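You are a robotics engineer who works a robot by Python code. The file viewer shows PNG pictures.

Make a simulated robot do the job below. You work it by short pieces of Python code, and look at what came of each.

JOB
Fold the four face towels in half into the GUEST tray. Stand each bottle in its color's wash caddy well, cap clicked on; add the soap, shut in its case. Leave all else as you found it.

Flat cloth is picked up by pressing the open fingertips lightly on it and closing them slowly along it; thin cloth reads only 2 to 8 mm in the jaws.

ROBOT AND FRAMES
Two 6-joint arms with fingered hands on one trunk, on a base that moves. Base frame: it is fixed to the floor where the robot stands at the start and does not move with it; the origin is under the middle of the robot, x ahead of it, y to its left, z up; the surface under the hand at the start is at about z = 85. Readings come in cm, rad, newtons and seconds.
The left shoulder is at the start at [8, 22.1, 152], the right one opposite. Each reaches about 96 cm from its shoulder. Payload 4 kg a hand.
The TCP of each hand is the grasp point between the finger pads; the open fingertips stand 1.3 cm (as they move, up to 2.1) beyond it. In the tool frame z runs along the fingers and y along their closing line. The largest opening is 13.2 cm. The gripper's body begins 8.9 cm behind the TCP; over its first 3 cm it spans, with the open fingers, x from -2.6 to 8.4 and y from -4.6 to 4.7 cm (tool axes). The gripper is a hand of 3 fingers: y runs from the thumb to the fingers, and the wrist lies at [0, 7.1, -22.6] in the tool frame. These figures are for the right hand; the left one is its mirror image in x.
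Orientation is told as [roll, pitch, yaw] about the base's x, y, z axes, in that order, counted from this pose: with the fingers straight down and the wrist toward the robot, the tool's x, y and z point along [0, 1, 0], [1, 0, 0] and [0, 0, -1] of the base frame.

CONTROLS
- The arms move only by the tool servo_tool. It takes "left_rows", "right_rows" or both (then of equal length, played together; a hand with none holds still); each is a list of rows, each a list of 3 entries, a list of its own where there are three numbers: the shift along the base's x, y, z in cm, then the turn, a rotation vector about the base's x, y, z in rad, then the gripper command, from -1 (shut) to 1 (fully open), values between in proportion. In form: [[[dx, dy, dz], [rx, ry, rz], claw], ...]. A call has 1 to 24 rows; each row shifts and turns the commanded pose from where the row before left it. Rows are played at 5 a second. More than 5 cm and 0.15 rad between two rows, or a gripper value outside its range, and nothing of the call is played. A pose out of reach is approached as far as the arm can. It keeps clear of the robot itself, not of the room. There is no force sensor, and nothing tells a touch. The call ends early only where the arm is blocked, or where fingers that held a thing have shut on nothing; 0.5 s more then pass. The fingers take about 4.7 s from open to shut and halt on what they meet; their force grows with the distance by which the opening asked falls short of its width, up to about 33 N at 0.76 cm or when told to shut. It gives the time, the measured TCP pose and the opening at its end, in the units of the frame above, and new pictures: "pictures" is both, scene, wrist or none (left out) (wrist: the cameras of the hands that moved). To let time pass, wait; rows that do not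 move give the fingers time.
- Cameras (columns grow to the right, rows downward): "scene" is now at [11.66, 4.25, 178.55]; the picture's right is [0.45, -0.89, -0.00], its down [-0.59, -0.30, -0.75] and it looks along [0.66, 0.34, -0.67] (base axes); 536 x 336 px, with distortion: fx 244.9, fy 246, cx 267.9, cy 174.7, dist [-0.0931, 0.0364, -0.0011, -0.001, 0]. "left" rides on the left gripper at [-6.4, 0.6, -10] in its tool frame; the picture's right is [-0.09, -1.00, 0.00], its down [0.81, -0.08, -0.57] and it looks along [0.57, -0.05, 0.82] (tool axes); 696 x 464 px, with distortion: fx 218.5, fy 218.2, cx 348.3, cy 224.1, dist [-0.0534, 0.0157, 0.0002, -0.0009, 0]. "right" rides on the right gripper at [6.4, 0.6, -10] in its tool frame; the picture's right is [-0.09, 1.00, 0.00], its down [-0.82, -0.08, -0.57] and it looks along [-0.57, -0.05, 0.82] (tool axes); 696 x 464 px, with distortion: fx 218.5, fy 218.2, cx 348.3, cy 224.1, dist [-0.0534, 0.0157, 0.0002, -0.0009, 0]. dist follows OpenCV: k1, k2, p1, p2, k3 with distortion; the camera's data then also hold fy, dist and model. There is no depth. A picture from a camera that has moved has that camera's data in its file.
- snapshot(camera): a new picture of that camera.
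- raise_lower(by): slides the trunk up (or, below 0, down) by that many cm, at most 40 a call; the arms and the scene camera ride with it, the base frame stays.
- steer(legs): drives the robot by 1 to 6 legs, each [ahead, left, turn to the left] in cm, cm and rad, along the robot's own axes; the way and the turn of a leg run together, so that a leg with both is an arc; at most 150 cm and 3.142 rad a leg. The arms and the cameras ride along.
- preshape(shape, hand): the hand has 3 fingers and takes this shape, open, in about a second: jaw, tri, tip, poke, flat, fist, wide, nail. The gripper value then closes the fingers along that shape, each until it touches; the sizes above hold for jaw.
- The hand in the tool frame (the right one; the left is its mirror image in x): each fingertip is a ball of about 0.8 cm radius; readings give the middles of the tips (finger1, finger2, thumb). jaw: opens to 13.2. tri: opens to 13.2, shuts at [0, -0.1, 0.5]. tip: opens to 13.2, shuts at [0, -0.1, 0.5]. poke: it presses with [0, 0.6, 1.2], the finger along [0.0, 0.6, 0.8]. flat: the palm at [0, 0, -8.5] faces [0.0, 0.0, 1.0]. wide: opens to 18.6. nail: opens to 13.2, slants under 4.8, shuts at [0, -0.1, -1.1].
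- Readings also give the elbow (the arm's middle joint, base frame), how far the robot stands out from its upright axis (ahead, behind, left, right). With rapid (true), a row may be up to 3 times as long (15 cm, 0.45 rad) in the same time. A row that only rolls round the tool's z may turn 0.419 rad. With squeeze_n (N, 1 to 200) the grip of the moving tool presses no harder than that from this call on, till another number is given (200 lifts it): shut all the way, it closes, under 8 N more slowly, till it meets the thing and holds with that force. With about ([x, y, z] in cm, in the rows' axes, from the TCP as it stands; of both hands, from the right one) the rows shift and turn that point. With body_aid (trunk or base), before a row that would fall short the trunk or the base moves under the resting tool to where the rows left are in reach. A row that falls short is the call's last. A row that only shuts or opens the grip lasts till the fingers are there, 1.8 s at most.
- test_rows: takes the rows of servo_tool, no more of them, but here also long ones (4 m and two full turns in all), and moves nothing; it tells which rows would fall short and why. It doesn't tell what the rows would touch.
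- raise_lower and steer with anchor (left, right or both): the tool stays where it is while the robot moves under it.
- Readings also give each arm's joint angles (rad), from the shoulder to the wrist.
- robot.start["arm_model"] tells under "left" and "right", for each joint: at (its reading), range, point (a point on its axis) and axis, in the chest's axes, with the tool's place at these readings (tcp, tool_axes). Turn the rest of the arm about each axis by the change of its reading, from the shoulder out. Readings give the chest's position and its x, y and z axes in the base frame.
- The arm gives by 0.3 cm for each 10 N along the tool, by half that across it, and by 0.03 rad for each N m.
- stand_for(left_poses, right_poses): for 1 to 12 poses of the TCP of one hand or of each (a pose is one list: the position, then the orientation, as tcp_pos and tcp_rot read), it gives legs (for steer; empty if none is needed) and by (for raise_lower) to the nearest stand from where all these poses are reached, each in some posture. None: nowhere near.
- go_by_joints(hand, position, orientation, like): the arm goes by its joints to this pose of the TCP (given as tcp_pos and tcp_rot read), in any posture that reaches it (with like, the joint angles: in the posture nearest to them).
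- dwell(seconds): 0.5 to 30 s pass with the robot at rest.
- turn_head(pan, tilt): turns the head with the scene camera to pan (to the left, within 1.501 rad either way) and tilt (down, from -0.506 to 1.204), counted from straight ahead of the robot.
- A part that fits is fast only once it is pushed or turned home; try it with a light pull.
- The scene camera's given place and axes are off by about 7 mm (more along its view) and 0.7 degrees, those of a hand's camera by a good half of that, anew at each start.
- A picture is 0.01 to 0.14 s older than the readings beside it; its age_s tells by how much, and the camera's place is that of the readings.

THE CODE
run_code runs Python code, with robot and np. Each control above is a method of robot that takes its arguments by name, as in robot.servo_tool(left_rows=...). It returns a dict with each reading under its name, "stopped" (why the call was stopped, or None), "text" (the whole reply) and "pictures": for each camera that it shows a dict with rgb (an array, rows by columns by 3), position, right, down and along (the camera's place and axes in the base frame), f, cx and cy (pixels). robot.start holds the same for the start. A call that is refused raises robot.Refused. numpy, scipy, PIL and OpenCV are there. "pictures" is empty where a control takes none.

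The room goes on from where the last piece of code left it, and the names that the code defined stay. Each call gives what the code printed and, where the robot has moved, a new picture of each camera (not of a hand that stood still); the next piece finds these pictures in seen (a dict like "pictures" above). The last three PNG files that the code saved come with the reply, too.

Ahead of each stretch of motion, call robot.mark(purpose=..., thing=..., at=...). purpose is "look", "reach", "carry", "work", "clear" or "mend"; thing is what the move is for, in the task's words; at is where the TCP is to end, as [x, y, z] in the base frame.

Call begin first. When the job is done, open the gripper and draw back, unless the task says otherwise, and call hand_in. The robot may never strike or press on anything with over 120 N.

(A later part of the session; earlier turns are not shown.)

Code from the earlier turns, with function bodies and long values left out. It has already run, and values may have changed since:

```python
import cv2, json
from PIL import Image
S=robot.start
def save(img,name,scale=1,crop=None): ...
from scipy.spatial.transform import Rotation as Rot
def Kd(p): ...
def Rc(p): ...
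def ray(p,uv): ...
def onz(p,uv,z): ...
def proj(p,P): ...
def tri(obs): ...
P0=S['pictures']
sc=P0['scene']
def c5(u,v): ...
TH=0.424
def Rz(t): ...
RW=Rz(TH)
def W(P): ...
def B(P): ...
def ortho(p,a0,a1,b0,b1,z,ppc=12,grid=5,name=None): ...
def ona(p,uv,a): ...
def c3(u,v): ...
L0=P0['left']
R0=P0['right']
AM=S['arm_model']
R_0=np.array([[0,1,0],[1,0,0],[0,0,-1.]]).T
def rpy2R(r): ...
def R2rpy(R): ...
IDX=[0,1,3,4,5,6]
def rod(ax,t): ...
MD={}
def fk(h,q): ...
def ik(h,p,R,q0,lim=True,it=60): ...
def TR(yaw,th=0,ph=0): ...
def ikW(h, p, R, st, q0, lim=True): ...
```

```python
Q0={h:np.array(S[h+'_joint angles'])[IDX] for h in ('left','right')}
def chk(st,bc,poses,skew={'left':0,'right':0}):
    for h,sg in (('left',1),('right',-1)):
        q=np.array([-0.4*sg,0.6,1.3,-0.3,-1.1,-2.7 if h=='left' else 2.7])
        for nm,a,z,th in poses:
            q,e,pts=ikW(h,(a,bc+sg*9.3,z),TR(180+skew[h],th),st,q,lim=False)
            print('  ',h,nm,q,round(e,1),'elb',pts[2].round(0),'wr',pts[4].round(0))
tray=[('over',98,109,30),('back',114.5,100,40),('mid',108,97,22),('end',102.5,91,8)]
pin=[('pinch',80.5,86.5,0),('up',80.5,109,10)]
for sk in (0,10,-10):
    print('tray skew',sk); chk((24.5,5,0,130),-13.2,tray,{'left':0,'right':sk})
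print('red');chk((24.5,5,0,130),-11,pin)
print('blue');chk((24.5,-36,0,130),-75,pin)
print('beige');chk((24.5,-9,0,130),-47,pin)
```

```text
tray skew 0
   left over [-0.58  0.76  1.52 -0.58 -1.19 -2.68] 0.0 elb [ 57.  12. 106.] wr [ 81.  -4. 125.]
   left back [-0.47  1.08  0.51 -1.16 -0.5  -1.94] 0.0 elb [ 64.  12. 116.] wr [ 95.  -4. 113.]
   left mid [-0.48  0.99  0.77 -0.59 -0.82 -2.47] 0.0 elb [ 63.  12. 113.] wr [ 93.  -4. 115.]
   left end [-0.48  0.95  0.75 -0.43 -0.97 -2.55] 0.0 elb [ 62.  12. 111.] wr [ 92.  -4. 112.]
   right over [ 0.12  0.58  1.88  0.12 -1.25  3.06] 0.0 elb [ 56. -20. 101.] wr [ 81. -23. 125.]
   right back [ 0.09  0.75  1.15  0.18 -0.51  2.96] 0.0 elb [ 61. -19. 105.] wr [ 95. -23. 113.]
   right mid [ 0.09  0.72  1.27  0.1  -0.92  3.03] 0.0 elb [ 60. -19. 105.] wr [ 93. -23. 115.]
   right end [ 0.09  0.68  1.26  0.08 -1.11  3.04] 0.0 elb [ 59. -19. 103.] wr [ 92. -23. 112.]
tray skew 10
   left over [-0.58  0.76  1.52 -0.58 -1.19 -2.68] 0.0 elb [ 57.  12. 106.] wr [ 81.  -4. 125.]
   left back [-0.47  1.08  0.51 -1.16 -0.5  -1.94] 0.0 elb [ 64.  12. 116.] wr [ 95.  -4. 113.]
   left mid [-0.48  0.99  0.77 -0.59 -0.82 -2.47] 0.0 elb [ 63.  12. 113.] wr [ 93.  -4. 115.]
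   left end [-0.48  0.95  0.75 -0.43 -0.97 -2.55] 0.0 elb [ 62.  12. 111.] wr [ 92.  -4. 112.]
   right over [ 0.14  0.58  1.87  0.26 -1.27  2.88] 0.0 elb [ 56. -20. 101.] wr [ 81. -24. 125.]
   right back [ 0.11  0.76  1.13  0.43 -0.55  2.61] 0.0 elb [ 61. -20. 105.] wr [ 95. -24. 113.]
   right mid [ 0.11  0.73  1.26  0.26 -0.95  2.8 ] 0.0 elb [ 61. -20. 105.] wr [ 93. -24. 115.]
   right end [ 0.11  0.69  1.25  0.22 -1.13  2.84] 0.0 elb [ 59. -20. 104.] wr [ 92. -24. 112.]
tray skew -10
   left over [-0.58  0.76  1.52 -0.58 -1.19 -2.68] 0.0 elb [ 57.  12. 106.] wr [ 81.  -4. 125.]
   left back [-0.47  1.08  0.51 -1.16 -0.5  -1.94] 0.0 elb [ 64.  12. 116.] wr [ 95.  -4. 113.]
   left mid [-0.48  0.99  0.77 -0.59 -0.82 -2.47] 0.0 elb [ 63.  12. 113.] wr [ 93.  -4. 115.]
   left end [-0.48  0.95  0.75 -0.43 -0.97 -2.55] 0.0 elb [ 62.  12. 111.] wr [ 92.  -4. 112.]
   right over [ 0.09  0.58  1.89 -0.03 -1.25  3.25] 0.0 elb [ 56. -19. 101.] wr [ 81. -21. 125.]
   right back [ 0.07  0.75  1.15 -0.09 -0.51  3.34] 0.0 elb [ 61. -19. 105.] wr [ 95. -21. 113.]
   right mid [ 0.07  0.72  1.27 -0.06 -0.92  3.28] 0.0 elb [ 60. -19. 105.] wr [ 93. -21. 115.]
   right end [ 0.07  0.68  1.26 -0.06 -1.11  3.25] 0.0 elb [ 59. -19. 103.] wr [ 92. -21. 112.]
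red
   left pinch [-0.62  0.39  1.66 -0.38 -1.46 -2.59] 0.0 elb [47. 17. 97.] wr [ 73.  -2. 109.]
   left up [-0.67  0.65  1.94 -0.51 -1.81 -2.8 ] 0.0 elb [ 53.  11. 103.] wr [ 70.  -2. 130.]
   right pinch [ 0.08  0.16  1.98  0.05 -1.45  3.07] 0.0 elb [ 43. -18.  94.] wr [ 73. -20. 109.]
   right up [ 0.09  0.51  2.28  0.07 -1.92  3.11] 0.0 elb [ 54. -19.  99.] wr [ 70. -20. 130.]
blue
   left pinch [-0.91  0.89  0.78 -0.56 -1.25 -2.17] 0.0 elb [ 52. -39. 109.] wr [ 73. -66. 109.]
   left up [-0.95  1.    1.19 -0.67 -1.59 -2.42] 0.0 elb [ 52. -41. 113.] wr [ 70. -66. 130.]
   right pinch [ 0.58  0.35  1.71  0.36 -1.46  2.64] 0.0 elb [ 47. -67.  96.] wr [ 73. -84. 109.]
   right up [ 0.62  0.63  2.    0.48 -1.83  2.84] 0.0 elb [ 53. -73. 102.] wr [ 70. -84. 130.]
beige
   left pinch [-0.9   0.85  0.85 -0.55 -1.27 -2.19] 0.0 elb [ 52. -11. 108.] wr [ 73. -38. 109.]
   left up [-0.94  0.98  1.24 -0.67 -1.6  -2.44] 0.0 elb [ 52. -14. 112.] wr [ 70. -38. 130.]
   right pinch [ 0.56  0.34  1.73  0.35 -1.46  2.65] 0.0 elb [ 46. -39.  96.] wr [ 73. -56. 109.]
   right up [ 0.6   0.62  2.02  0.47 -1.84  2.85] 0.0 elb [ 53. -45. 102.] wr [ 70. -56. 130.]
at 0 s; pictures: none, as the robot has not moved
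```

```python
cur=S; LOG=[]
HS=('left','right')
def upd(r,tag=''):
    global cur
    cur=r
    for k,p in r.get('pictures',{}).items():
        LOG.append(dict(cam=k,p=p,tag=tag,r={a:b for a,b in r.items() if a not in('pictures','text','arm_model')}))
    if r.get('stopped'): print('STOPPED:',r['stopped'])
    return r
upd(S,'start')
def pose(h,r=None):
    r=r or cur
    return W(r[h+'_tcp_pos']), RW.T@rpy2R(r[h+'_tcp_rot'])
def stand(r=None):
    r=r or cur; x,y,t=r['robot x, y, heading']; w=W([x,y,0]); return (w[0],w[1],t-TH,r['chest position'][2])
def qnow(h): return np.array(cur[h+'_joint angles'])[IDX]
def show():
    print('t',cur['t'],'stand',np.round(stand(),3))
    for h in HS:
        p,R=pose(h); print(h,p,'z',R[:,2].round(3),'y',R[:,1].round(3),'w',cur[h+'_gripper_width'],'q',qnow(h),'tips',cur[h+'_fingertips'])
def claw(w): return float(np.clip(2*w/13.2-1,-1,1))
GR={'left':1.0,'right':1.0}
def torows(p0,R0,path):
    rows=[]
    for p,R,g in path:
        rows.append([B(np.array(p)-p0).tolist(),B(Rot.from_matrix(R@R0.T).as_rotvec()).tolist(),float(g)]);p0,R0=np.array(p),R
    return rows
def mx(rows): return (round(max(np.linalg.norm(r[0]) for r in rows),2),round(max(np.linalg.norm(r[1]) for r in rows),3))
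def jpath(h,q0,q1,n,st):
    Rb=Rz(st[2]); c=np.array([st[0],st[1],st[3]])+Rb@np.array([0.84,0.3,-0.55]); out=[]
    for i in range(1,n+1):
        s=i/n; P,R,pts,_=fk(h,q0+(q1-q0)*s); out.append((Rb@P+c,Rb@R,pts@Rb.T+c))
    return out
st1=(24.5,6,0,130)
RED={'left':(81.2,-1.3),'right':(80.1,-19.9)}
SK={'left':0,'right':9}
tq={};rows={}
for h in HS:
    q,e,pts=ikW(h,(*RED[h],96),TR(180+SK[h]),st1,[0,0.6,1.5,0,-1.3,-2.7 if h=='left' else 2.8]);tq[h]=q;print(h,q,e)
JP={h:jpath(h,Q0[h],tq[h],24,stand()) for h in HS}
for i in range(0,24,2):
    l,r=JP['left'][i],JP['right'][i]
    print(i,l[0].round(0),l[2][4].round(0),'|',r[0].round(0),r[2][4].round(0),'d',np.linalg.norm(l[0]-r[0]).round(1),np.linalg.norm(l[2][4]-r[2][4]).round(1))
```

```text
left [-0.62  0.52  1.74 -0.38 -1.66 -2.67] 0.0001735751803464622
right [ 0.13  0.31  2.1   0.18 -1.74  2.95] 0.004236380687142867
0 [ 75. -12. 100.] [ 70.  -9. 123.] | [ 56. -17.  99.] [ 62. -19. 121.] d 19.2 13.0
2 [ 73. -17. 102.] [ 69. -12. 124.] | [ 57. -22. 100.] [ 61. -23. 123.] d 17.0 12.8
4 [ 71. -21. 104.] [ 67. -15. 126.] | [ 57. -26. 101.] [ 60. -26. 124.] d 15.1 13.1
6 [ 69. -24. 106.] [ 65. -17. 128.] | [ 57. -31. 103.] [ 59. -29. 126.] d 13.7 13.6
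8 [ 66. -27. 107.] [ 62. -19. 129.] | [ 56. -35. 104.] [ 57. -32. 128.] d 12.9 14.3
10 [ 62. -29. 109.] [ 60. -21. 131.] | [ 54. -38. 106.] [ 55. -35. 129.] d 12.7 15.2
12 [ 59. -30. 110.] [ 57. -22. 132.] | [ 52. -41. 108.] [ 52. -38. 131.] d 13.1 16.0
14 [ 56. -31. 111.] [ 55. -24. 134.] | [ 49. -43. 109.] [ 49. -40. 133.] d 13.8 16.8
16 [ 54. -31. 112.] [ 52. -25. 135.] | [ 47. -44. 111.] [ 46. -42. 135.] d 14.8 17.6
18 [ 52. -31. 114.] [ 49. -26. 137.] | [ 45. -45. 113.] [ 42. -43. 136.] d 15.9 18.4
20 [ 50. -31. 115.] [ 46. -27. 138.] | [ 42. -46. 115.] [ 39. -44. 138.] d 17.1 19.0
22 [ 49. -31. 117.] [ 43. -27. 139.] | [ 40. -47. 116.] [ 35. -45. 139.] d 18.1 19.5
at 0 s; pictures: none, as the robot has not moved
```

```python
def jpath(h,q0,q1,n,st,bump=None):
    Rb=Rz(st[2]); c=np.array([st[0],st[1],st[3]])+Rb@np.array([0.84,0.3,-0.55]); out=[]
    for i in range(1,n+1):
        s=i/n; q=q0+(q1-q0)*s
        if bump is not None: q=q+np.array(bump)*np.sin(np.pi*s)
        P,R,pts,_=fk(h,q); out.append((Rb@P+c,Rb@R,pts@Rb.T+c))
    return out
JP={'left':jpath('left',Q0['left'],tq['left'],24,stand(),[0.16,0,0,0,0,0]),'right':jpath('right',Q0['right'],tq['right'],24,stand(),[0.05,0,0,0,0.08,0])}
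for i in range(1,24,3):
    l,r=JP['left'][i],JP['right'][i]
    print(i,l[0].round(0),l[2][4].round(0),'|',r[0].round(0),r[2][4].round(0),'d',np.linalg.norm(l[0]-r[0]).round(1),np.linalg.norm(l[2][4]-r[2][4]).round(1))
for h in HS:
    p0,R0=pose(h)
    rows[h]=torows(p0,R0,[(p,R,claw(5.0)) for p,R,_ in JP[h]]); print(mx(rows[h]))
print(robot.test_rows(left_rows=rows['left'],right_rows=rows['right'])['text'])
```

```text
1 [ 75. -12. 101.] [ 70.  -9. 124.] | [ 57. -20.  99.] [ 61. -22. 122.] d 19.8 15.9
4 [ 75. -15. 104.] [ 69. -10. 126.] | [ 58. -28. 101.] [ 60. -28. 124.] d 20.8 20.5
7 [ 72. -18. 106.] [ 68. -11. 128.] | [ 57. -35. 103.] [ 58. -33. 127.] d 23.0 24.4
10 [ 69. -21. 109.] [ 65. -13. 131.] | [ 55. -41. 106.] [ 54. -38. 129.] d 24.6 26.8
13 [ 65. -24. 111.] [ 62. -17. 133.] | [ 51. -45. 109.] [ 50. -41. 132.] d 24.9 27.3
16 [ 60. -26. 113.] [ 57. -20. 135.] | [ 47. -47. 111.] [ 45. -44. 135.] d 23.9 26.1
19 [ 54. -28. 114.] [ 51. -24. 137.] | [ 44. -47. 114.] [ 40. -45. 137.] d 21.9 23.7
22 [ 50. -30. 117.] [ 44. -27. 139.] | [ 40. -47. 117.] [ 35. -45. 139.] d 19.5 20.7
(np.float64(1.96), np.float64(0.146))
(np.float64(3.17), np.float64(0.141))
every row is in reach
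left fingertips at the last pose, as now bent (base frame): [[48.8, -6.6, 117.1], [48.8, -9.0, 117.1], [63.7, -7.9, 117.2]]
right fingertips at the last pose, as now bent (base frame): [[47.9, -28.8, 117.2], [47.5, -26.5, 117.1], [62.4, -25.4, 117.2]]
at 0 s; pictures: scene
```

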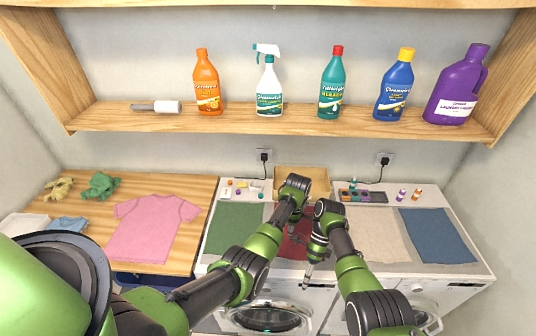

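```python
robot.mark(purpose="reach",thing="red face towel",at=B([80.6,-10.6,86.5]).tolist())
upd(robot.servo_tool(left_rows=rows['left'],right_rows=rows['right'],pictures='both'),'ready');show()
for h in HS: GR[h]=claw(5.0)
ortho(cur['pictures']['scene'],52,125,-100,40,85,12,5,'o1.png')
```

```text
t 6.3 stand [ -0.39  -0.14  -0.43 152.03]
left [ 47.98 -30.3  117.6 ] z [-0.  0. -1.] y [-0.91  0.42  0.  ] w 4.98 q [-0.63  0.52  1.75 -0.39 -1.66 -2.67] tips [[-1.25, 3.33, 0.52], [1.29, 3.24, 0.46], [-0.02, -3.43, 0.41]]
right [ 39.15 -46.86 117.68] z [-0.  0. -1.] y [-0.96  0.27  0.  ] w 4.96 q [ 0.14  0.3   2.12  0.19 -1.74  2.95] tips [[1.17, 3.18, 0.5], [-1.18, 3.18, 0.62], [-0.03, -3.37, 0.44]]
at 6 s; pictures: scene, right, left, o1.png
```

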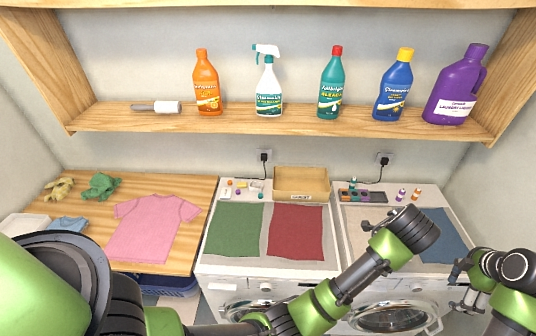

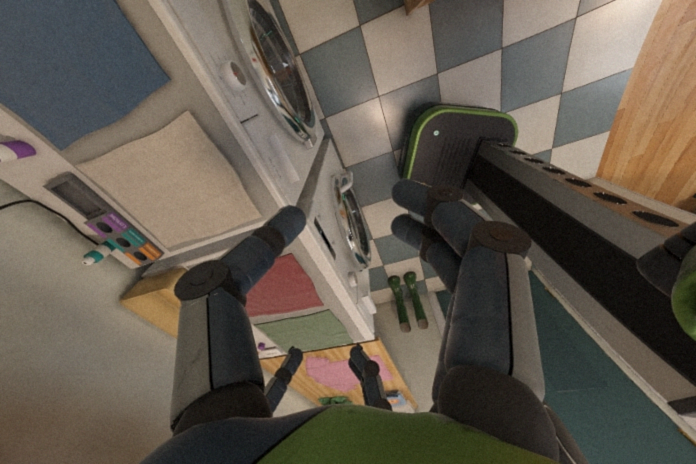

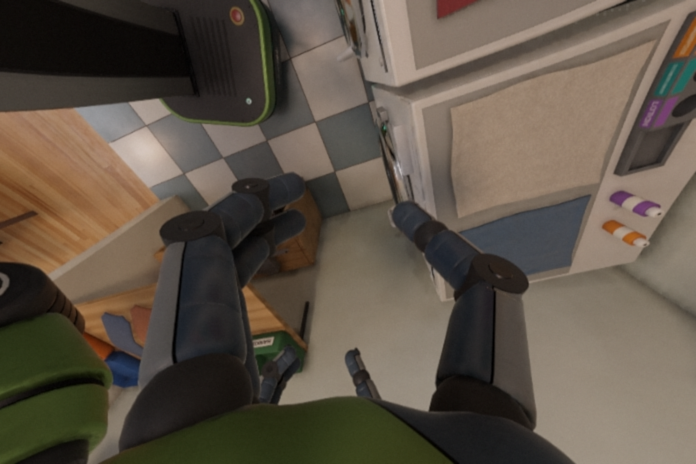

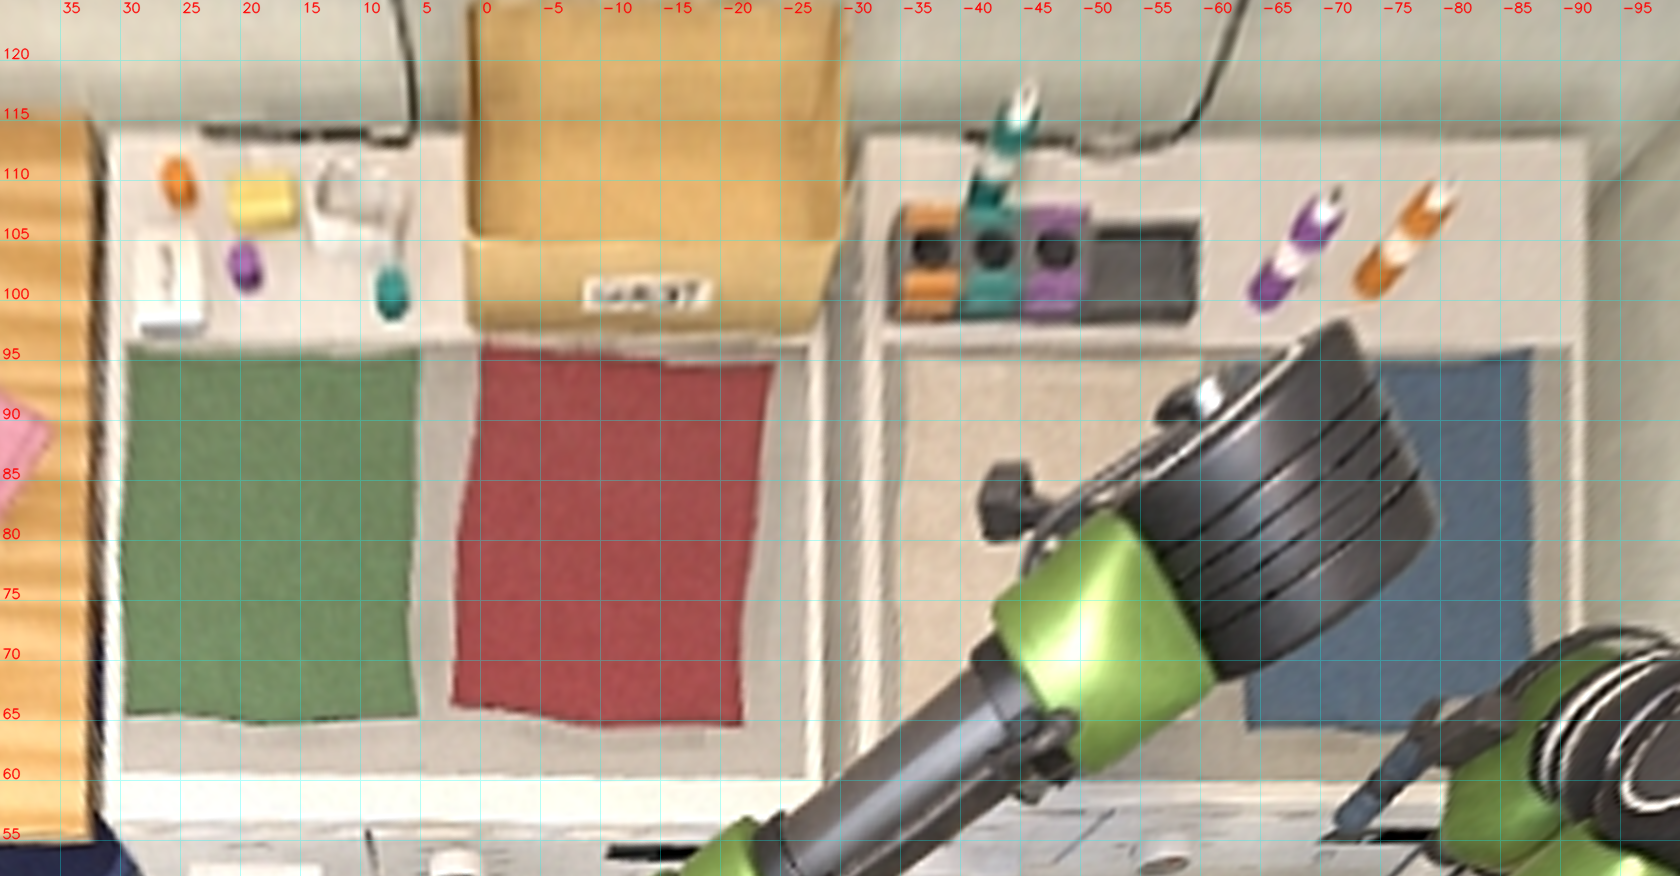

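```python
P1=cur['pictures']
ortho(P1['right'],-40,70,-110,60,0,7,10,'o1.png')
ortho(P1['left'],-40,70,-110,60,0,7,10,'o2.png')
ortho(P1['left'],52,125,-100,-15,85,14,5,'o3.png')
```

```text
at 6 s; pictures: o1.png, o2.png, o3.png
```

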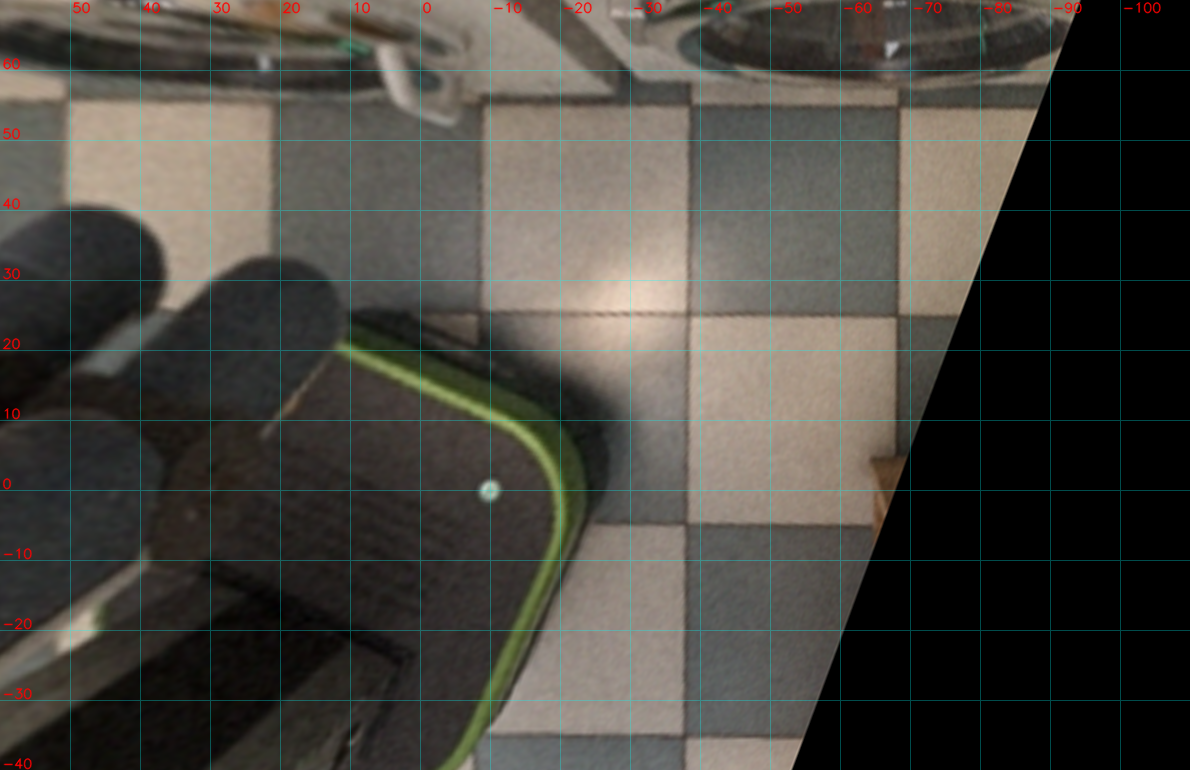

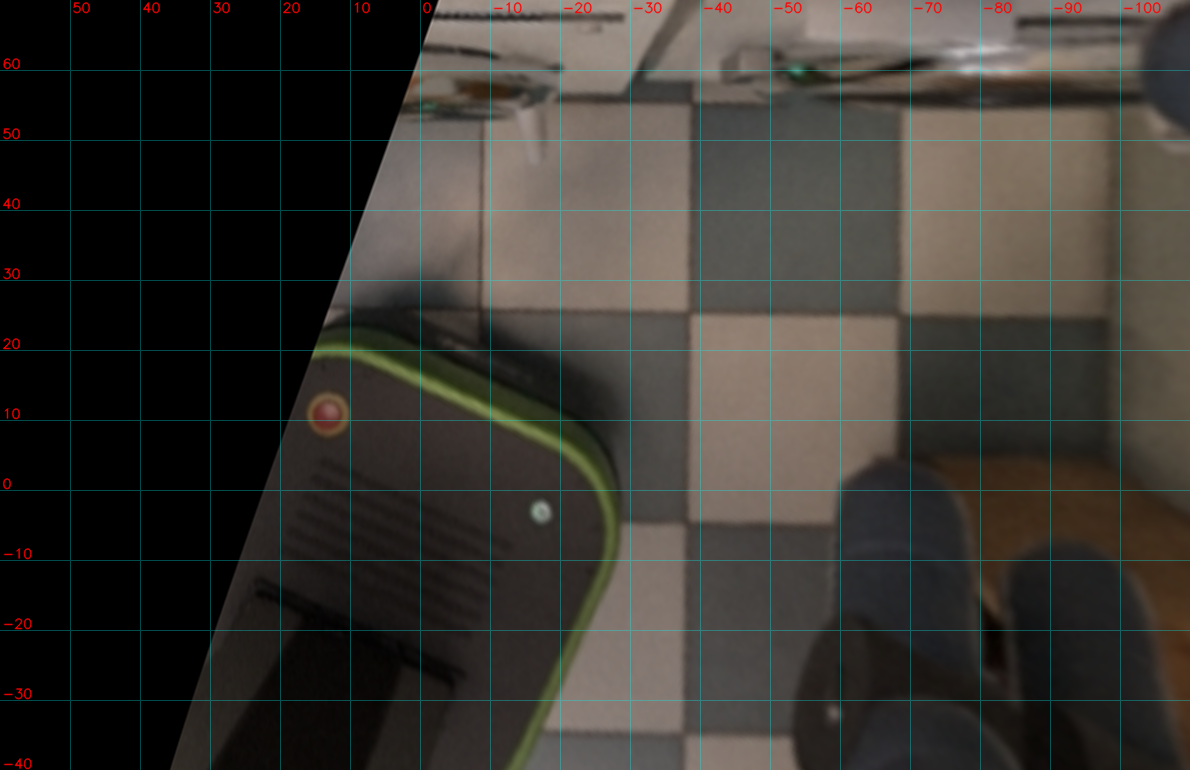

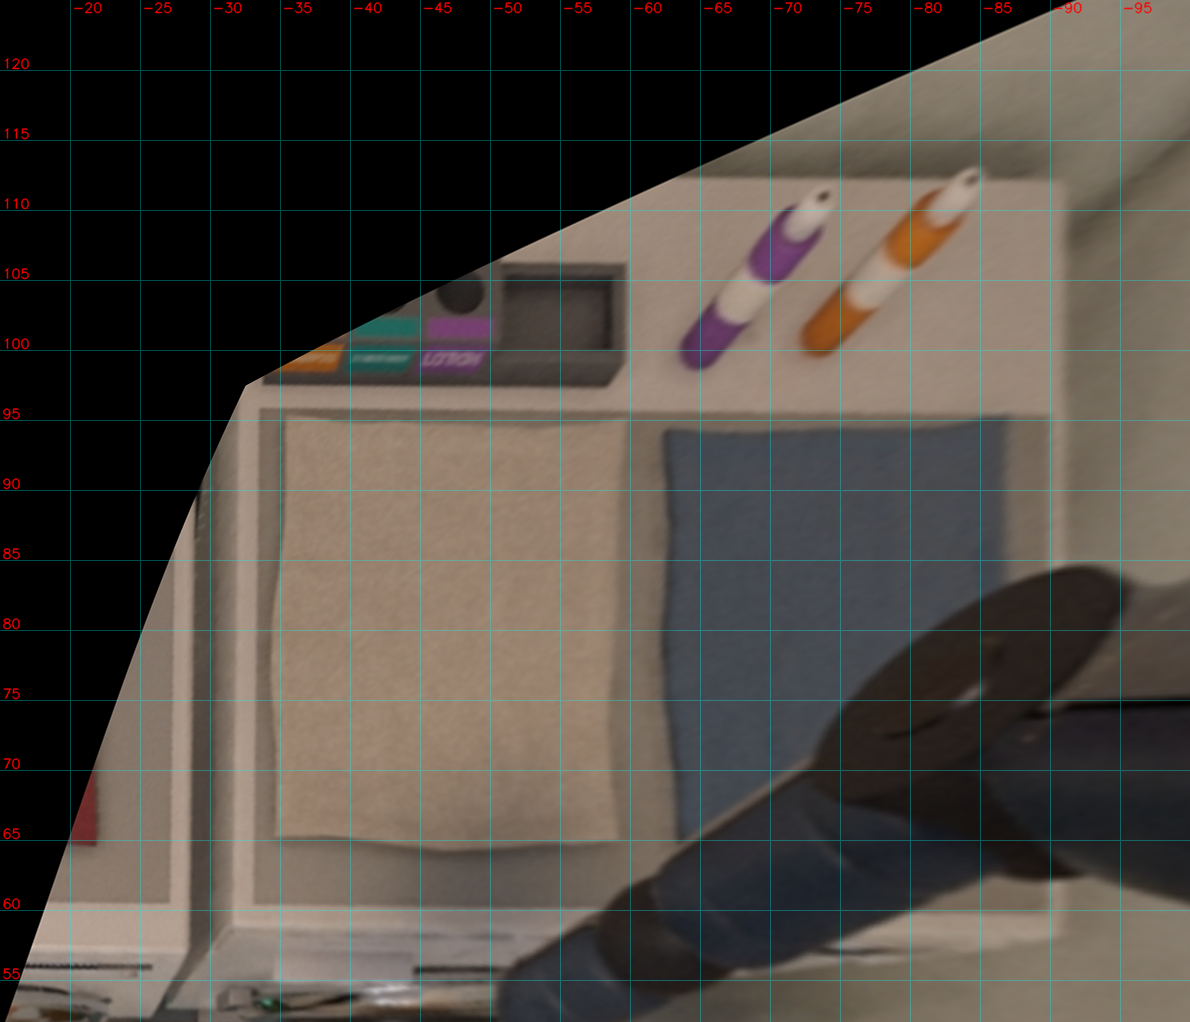

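```python
def leg_to(a,b,hd=0.42):
    x,y,t=cur['robot x, y, heading']; d=B([a,b,0])[:2]-[x,y]; d=Rz(-t)[:2,:2]@d; w=hd-t
    if abs(w)>1e-4:
        V=np.array([[np.sin(w),-(1-np.cos(w))],[1-np.cos(w),np.sin(w)]])/w; d=np.linalg.solve(V,d)
    return [float(d[0]),float(d[1]),float(w)]
lg=leg_to(24,6);print(lg)
upd(robot.steer(legs=[lg]),'stand1');show()
upd(robot.turn_head(pan=-0.25,tilt=0.85),'stand1b')
save(cur['pictures']['scene']['rgb'],'a.png',3)
```

```text
[22.6841264519834, 11.298950189773421, 0.423]
STOPPED: stopped in leg 1: the robot was blocked; the commanded pose is now the measured one
t 14.2 stand [ 22.49   5.44  -0.03 152.03]
left [ 78.47  -4.16 117.56] z [-0.01  0.   -1.  ] y [-1.    0.04  0.01] w 4.98 q [-0.63  0.52  1.75 -0.39 -1.66 -2.68] tips [[-1.25, 3.33, 0.52], [1.29, 3.24, 0.46], [-0.02, -3.43, 0.41]]
right [ 76.65 -22.77 117.64] z [-0.01  0.   -1.  ] y [-0.99 -0.12  0.01] w 4.96 q [ 0.14  0.3   2.12  0.19 -1.74  2.95] tips [[1.17, 3.18, 0.5], [-1.18, 3.18, 0.62], [-0.03, -3.37, 0.44]]
at 16 s; pictures: scene, right, left, a.png
```

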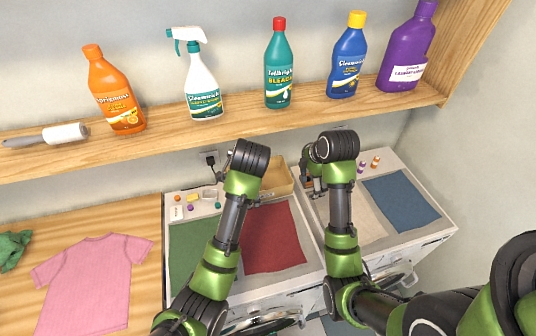

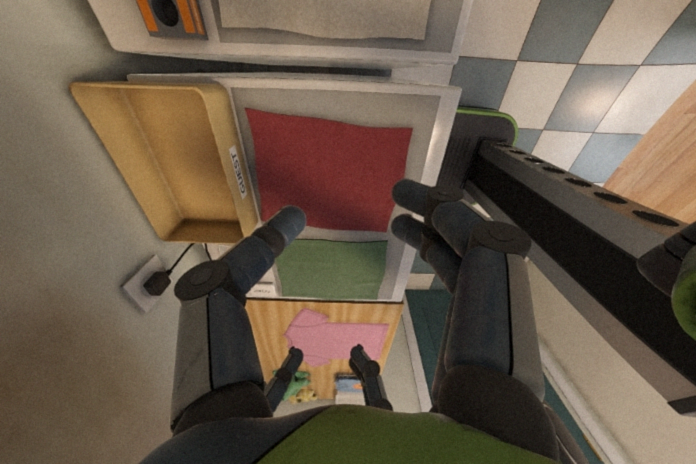

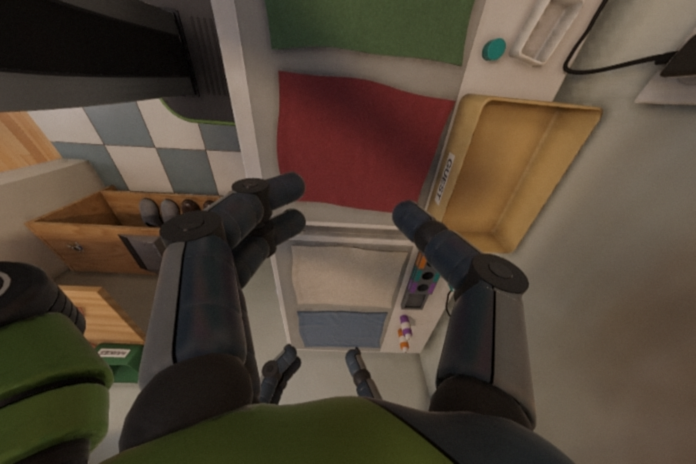

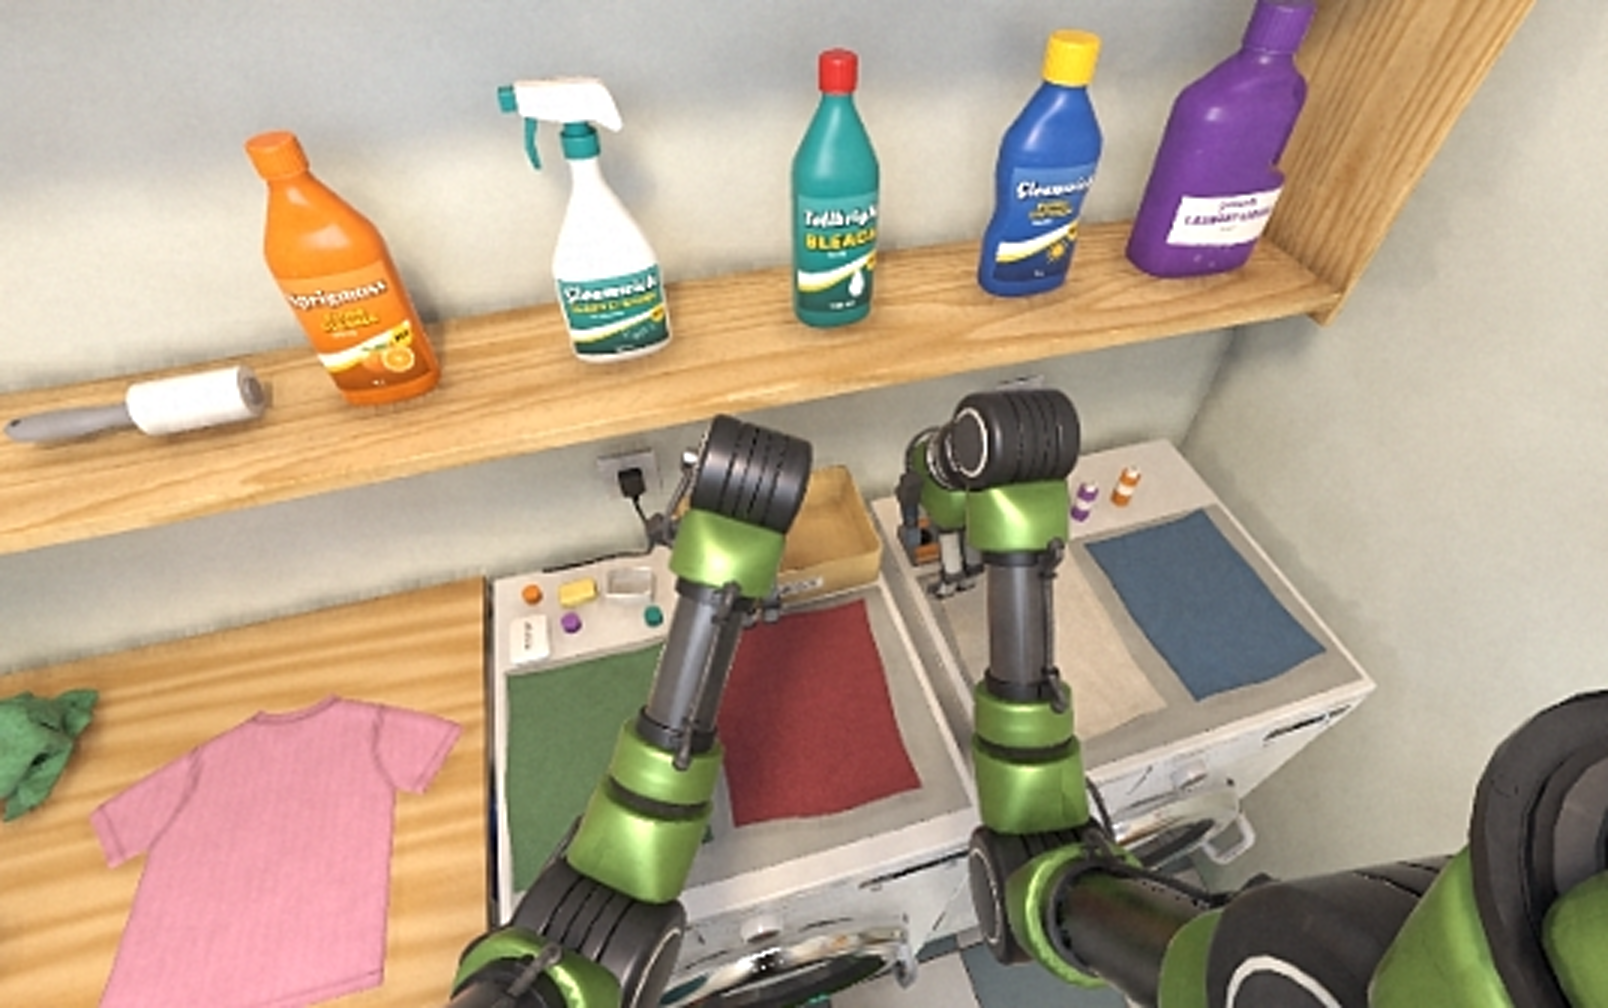

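```python
print(cur['stands out'])
P2=dict(seen); 
for k in ('left','right'): LOG.append(dict(cam=k,p=seen[k],tag='stand1',r={a:b for a,b in cur.items() if a not in('pictures','text')}))
ortho(P2['left'],55,125,-40,25,85,14,5,'o1.png')
ortho(P2['right'],55,125,-40,35,85,14,5,'o2.png')
a=np.hstack([cv2.resize(P2['left']['rgb'][0:290,420:696],None,fx=3,fy=3,interpolation=cv2.INTER_CUBIC),cv2.resize(P2['right']['rgb'][30:320,30:306],None,fx=3,fy=3,interpolation=cv2.INTER_CUBIC)])
save(a,'a.png')
```

```text
[63.0, 29.0, 32.0, 36.0]
at 16 s; pictures: o1.png, o2.png, a.png
```

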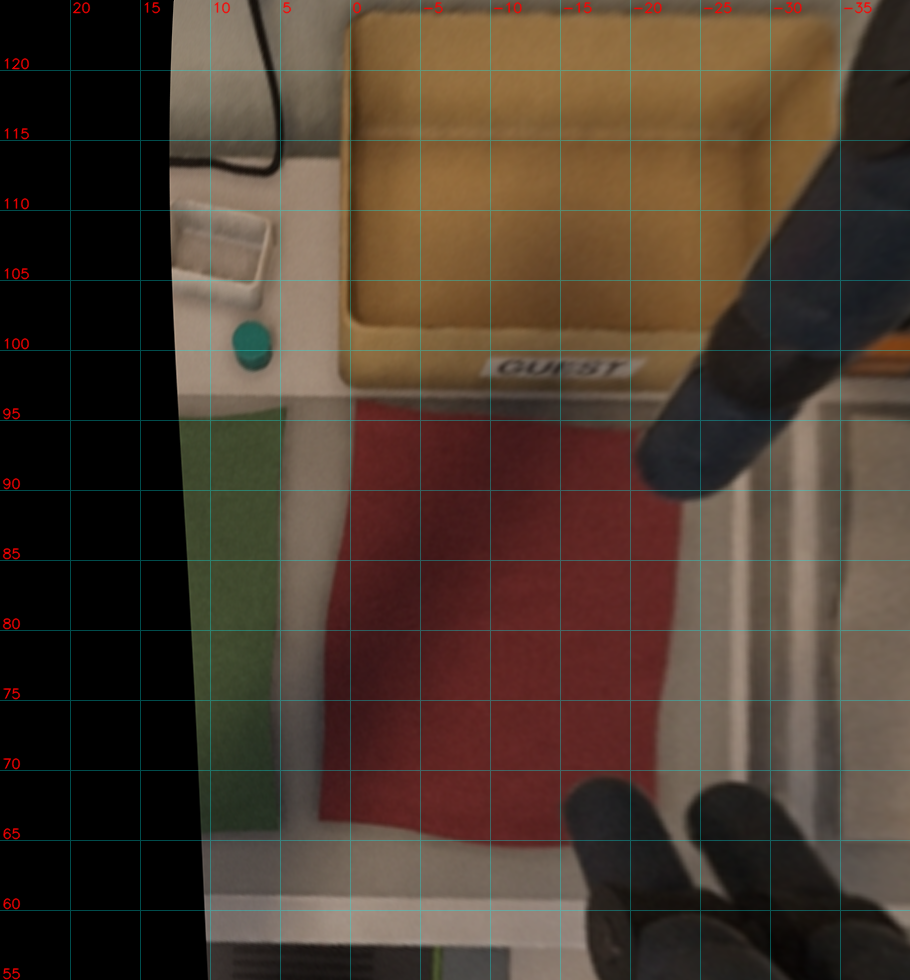

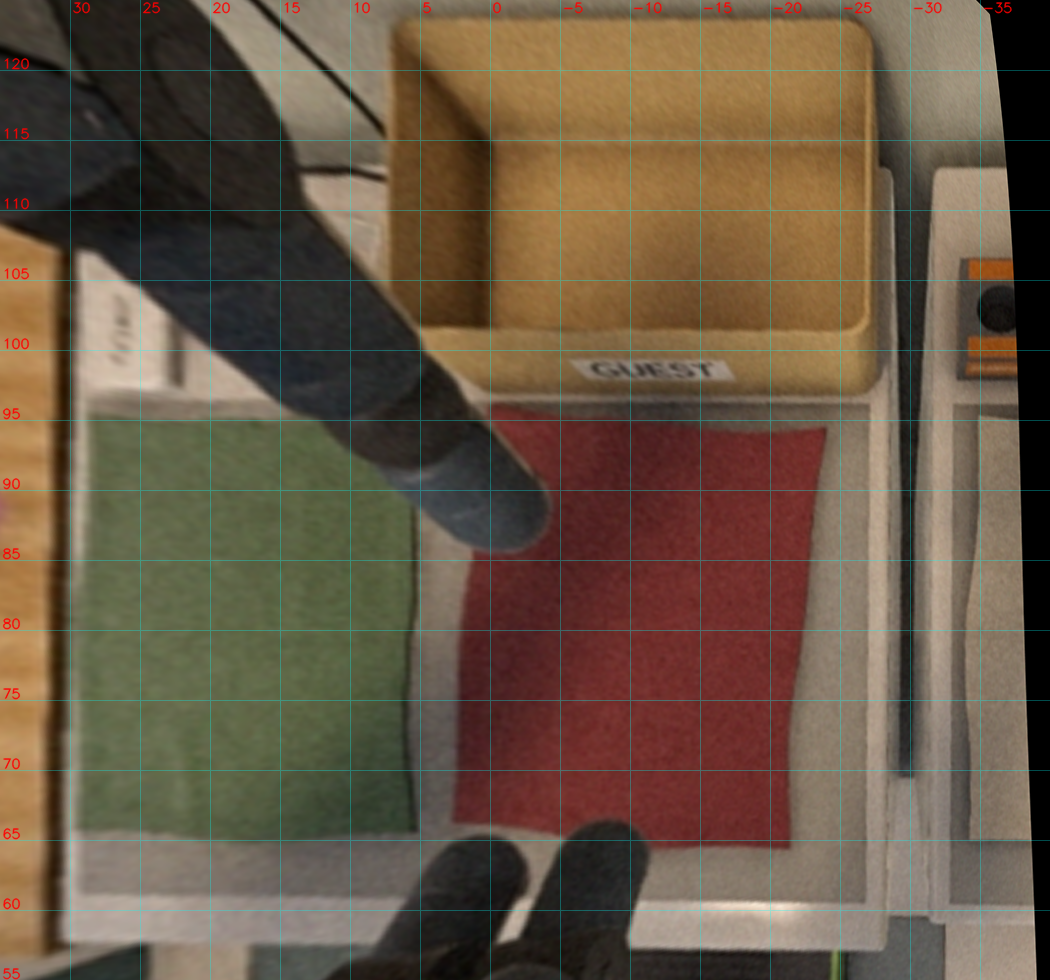

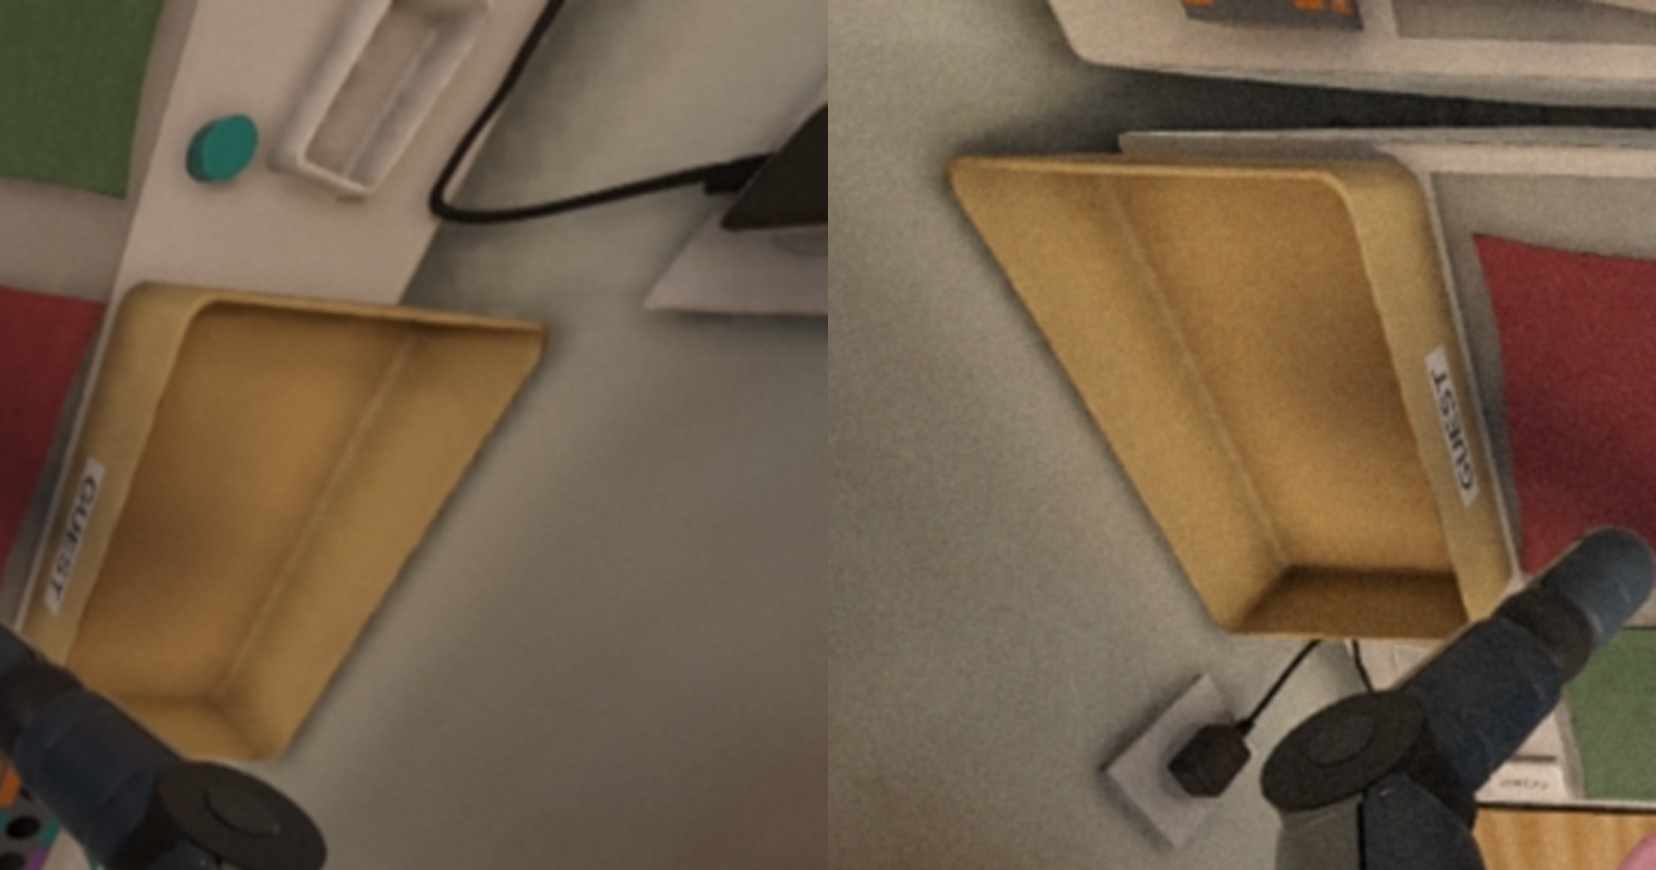

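```python
X,e=tri([(sc,c3(1487,412)),(P2['scene'],c3(1341,293))]);print('shelf corner',W(X),e)
X,e=tri([(sc,c3(545,322)),(P2['scene'],c3(262,390))]);print('roller',W(X),e)
X,e=tri([(P2['left'],(420+645/3,305/3)),(P2['right'],(30+(1200-828)/3,30+677/3))]);print('plate corner',W(X),e)
for z in (92,92.5,93): print(z,W(onz(P2['left'],[(420+545/3,330/3),(420+195/3,300/3)],z)).round(1).tolist(),W(onz(P2['right'],[(30+(1225-828)/3,30+630/3),(30+(950-828)/3,30+165/3),(30+(1345-828)/3,30+180/3)],z)).round(1).tolist())
tray=[('over',98,108,35),('back',113.3,99.5,45),('mid',108,96.5,28),('end',102.5,91,10)]
st=stand()
for cz in (130,124):
    print(cz);chk((st[0],st[1],st[2],cz),-13.5,tray+[('pinch',80,86.5,0)],{'left':0,'right':10})
```

```text
shelf corner [ 91.92 -84.54 130.07] [array([-0.2,  0.2]), array([ 0.2, -0.2])]
roller [103.97  39.59 132.69] [array([-0.2, -0.1]), array([0.4, 0.1])]
plate corner [114.91   1.63  96.14] [array([-1.5, -0.1]), array([-0.8,  0.3])]
92 [[116.0, 0.3, 92.0], [97.9, 0.4, 92.0]] [[115.5, 0.9, 92.0], [115.2, -27.2, 92.0], [97.0, -27.0, 92.0]]
92.5 [[115.5, 0.3, 92.5], [97.6, 0.4, 92.5]] [[115.0, 0.5, 92.5], [114.7, -27.2, 92.5], [96.7, -27.1, 92.5]]
93 [[115.0, 0.4, 93.0], [97.3, 0.5, 93.0]] [[114.5, 0.0, 93.0], [114.1, -27.3, 93.0], [96.4, -27.1, 93.0]]
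130
   left over [-0.55  0.73  1.5  -0.65 -1.07 -2.62] 0.0 elb [ 55.  12. 105.] wr [ 79.  -4. 122.]
   left back [-0.45  1.05  0.51 -1.41 -0.48 -1.71] 0.0 elb [ 62.  12. 115.] wr [ 92.  -4. 110.]
   left mid [-0.46  0.97  0.74 -0.73 -0.71 -2.35] 0.0 elb [ 61.  12. 112.] wr [ 91.  -4. 113.]
   left end [-0.45  0.99  0.66 -0.47 -0.9  -2.51] 0.0 elb [ 61.  12. 113.] wr [ 92.  -4. 112.]
   left pinch [-0.62  0.44  1.57 -0.4  -1.44 -2.55] 0.0 elb [47. 16. 98.] wr [ 73.  -4. 109.]
   right over [ 0.12  0.56  1.81  0.29 -1.1   2.83] 0.0 elb [ 53. -20. 100.] wr [ 79. -24. 122.]
   right back [ 0.09  0.76  1.06  0.59 -0.42  2.44] 0.0 elb [ 59. -20. 106.] wr [ 92. -24. 111.]
   right mid [ 0.09  0.74  1.18  0.32 -0.78  2.73] 0.0 elb [ 58. -20. 105.] wr [ 91. -24. 113.]
   right end [ 0.09  0.75  1.13  0.23 -1.04  2.81] 0.0 elb [ 58. -20. 105.] wr [ 92. -24. 112.]
   right pinch [ 0.14  0.23  1.89  0.22 -1.45  2.85] 0.0 elb [ 42. -19.  94.] wr [ 73. -24. 109.]
124
   left over [-0.55  0.82  1.52 -0.62 -1.16 -2.69] 0.0 elb [ 57.  11. 101.] wr [ 79.  -4. 122.]
   left back [-0.45  1.03  0.71 -1.09 -0.54 -2.07] 0.0 elb [ 62.  12. 108.] wr [ 92.  -4. 110.]
   left mid [-0.46  1.    0.86 -0.63 -0.82 -2.48] 0.0 elb [ 61.  12. 107.] wr [ 91.  -4. 113.]
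   left end [-0.45  1.01  0.8  -0.42 -1.04 -2.59] 0.0 elb [ 61.  12. 107.] wr [ 92.  -4. 112.]
   left pinch [-0.62  0.51  1.65 -0.4  -1.57 -2.61] 0.0 elb [49. 14. 93.] wr [ 73.  -4. 109.]
   right over [ 0.12  0.67  1.83  0.27 -1.23  2.87] 0.0 elb [ 56. -21.  97.] wr [ 79. -24. 122.]
   right back [ 0.09  0.8   1.16  0.46 -0.54  2.6 ] 0.0 elb [ 60. -20. 101.] wr [ 92. -24. 111.]
   right mid [ 0.09  0.8   1.26  0.28 -0.9   2.78] 0.0 elb [ 59. -20. 101.] wr [ 91. -24. 113.]
   right end [ 0.09  0.8   1.22  0.22 -1.17  2.84] 0.0 elb [ 59. -20. 101.] wr [ 92. -24. 112.]
   right pinch [ 0.14  0.31  1.97  0.22 -1.62  2.88] 0.0 elb [ 45. -19.  90.] wr [ 73. -24. 109.]
at 16 s; pictures: none, as the robot has not moved
```

```python
def snap(tag,cams=('left','right','scene')):
    out={}
    for c in cams:
        r=robot.snapshot(camera=c); out[c]=r['pictures'][c]
        LOG.append(dict(cam=c,p=out[c],tag=tag,r={a:b for a,b in cur.items() if a not in('pictures','text')}))
    return out
robot.mark(purpose="reach",thing="red face towel",at=B([80.2,-10.3,86.5]).tolist())
upd(robot.raise_lower(by=-24),'low');show()
P3=snap('low')
ortho(P3['left'],58,102,-30,10,85.3,20,5,'o1.png')
ortho(P3['right'],58,102,-30,10,85.3,20,5,'o2.png')
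```

```text
t 19.0 stand [ 22.5    5.41  -0.03 128.06]
left [78.38 -4.23 93.66] z [-0.  0. -1.] y [-1.    0.04  0.  ] w 4.98 q [-0.63  0.52  1.75 -0.39 -1.66 -2.68] tips [[-1.25, 3.33, 0.52], [1.29, 3.24, 0.46], [-0.02, -3.43, 0.41]]
right [ 76.55 -22.8   93.8 ] z [-0.  0. -1.] y [-0.99 -0.12  0.  ] w 4.96 q [ 0.14  0.3   2.12  0.19 -1.74  2.95] tips [[1.17, 3.18, 0.5], [-1.18, 3.18, 0.62], [-0.03, -3.37, 0.44]]
at 19 s; pictures: scene, right, left, o1.png, o2.png
```

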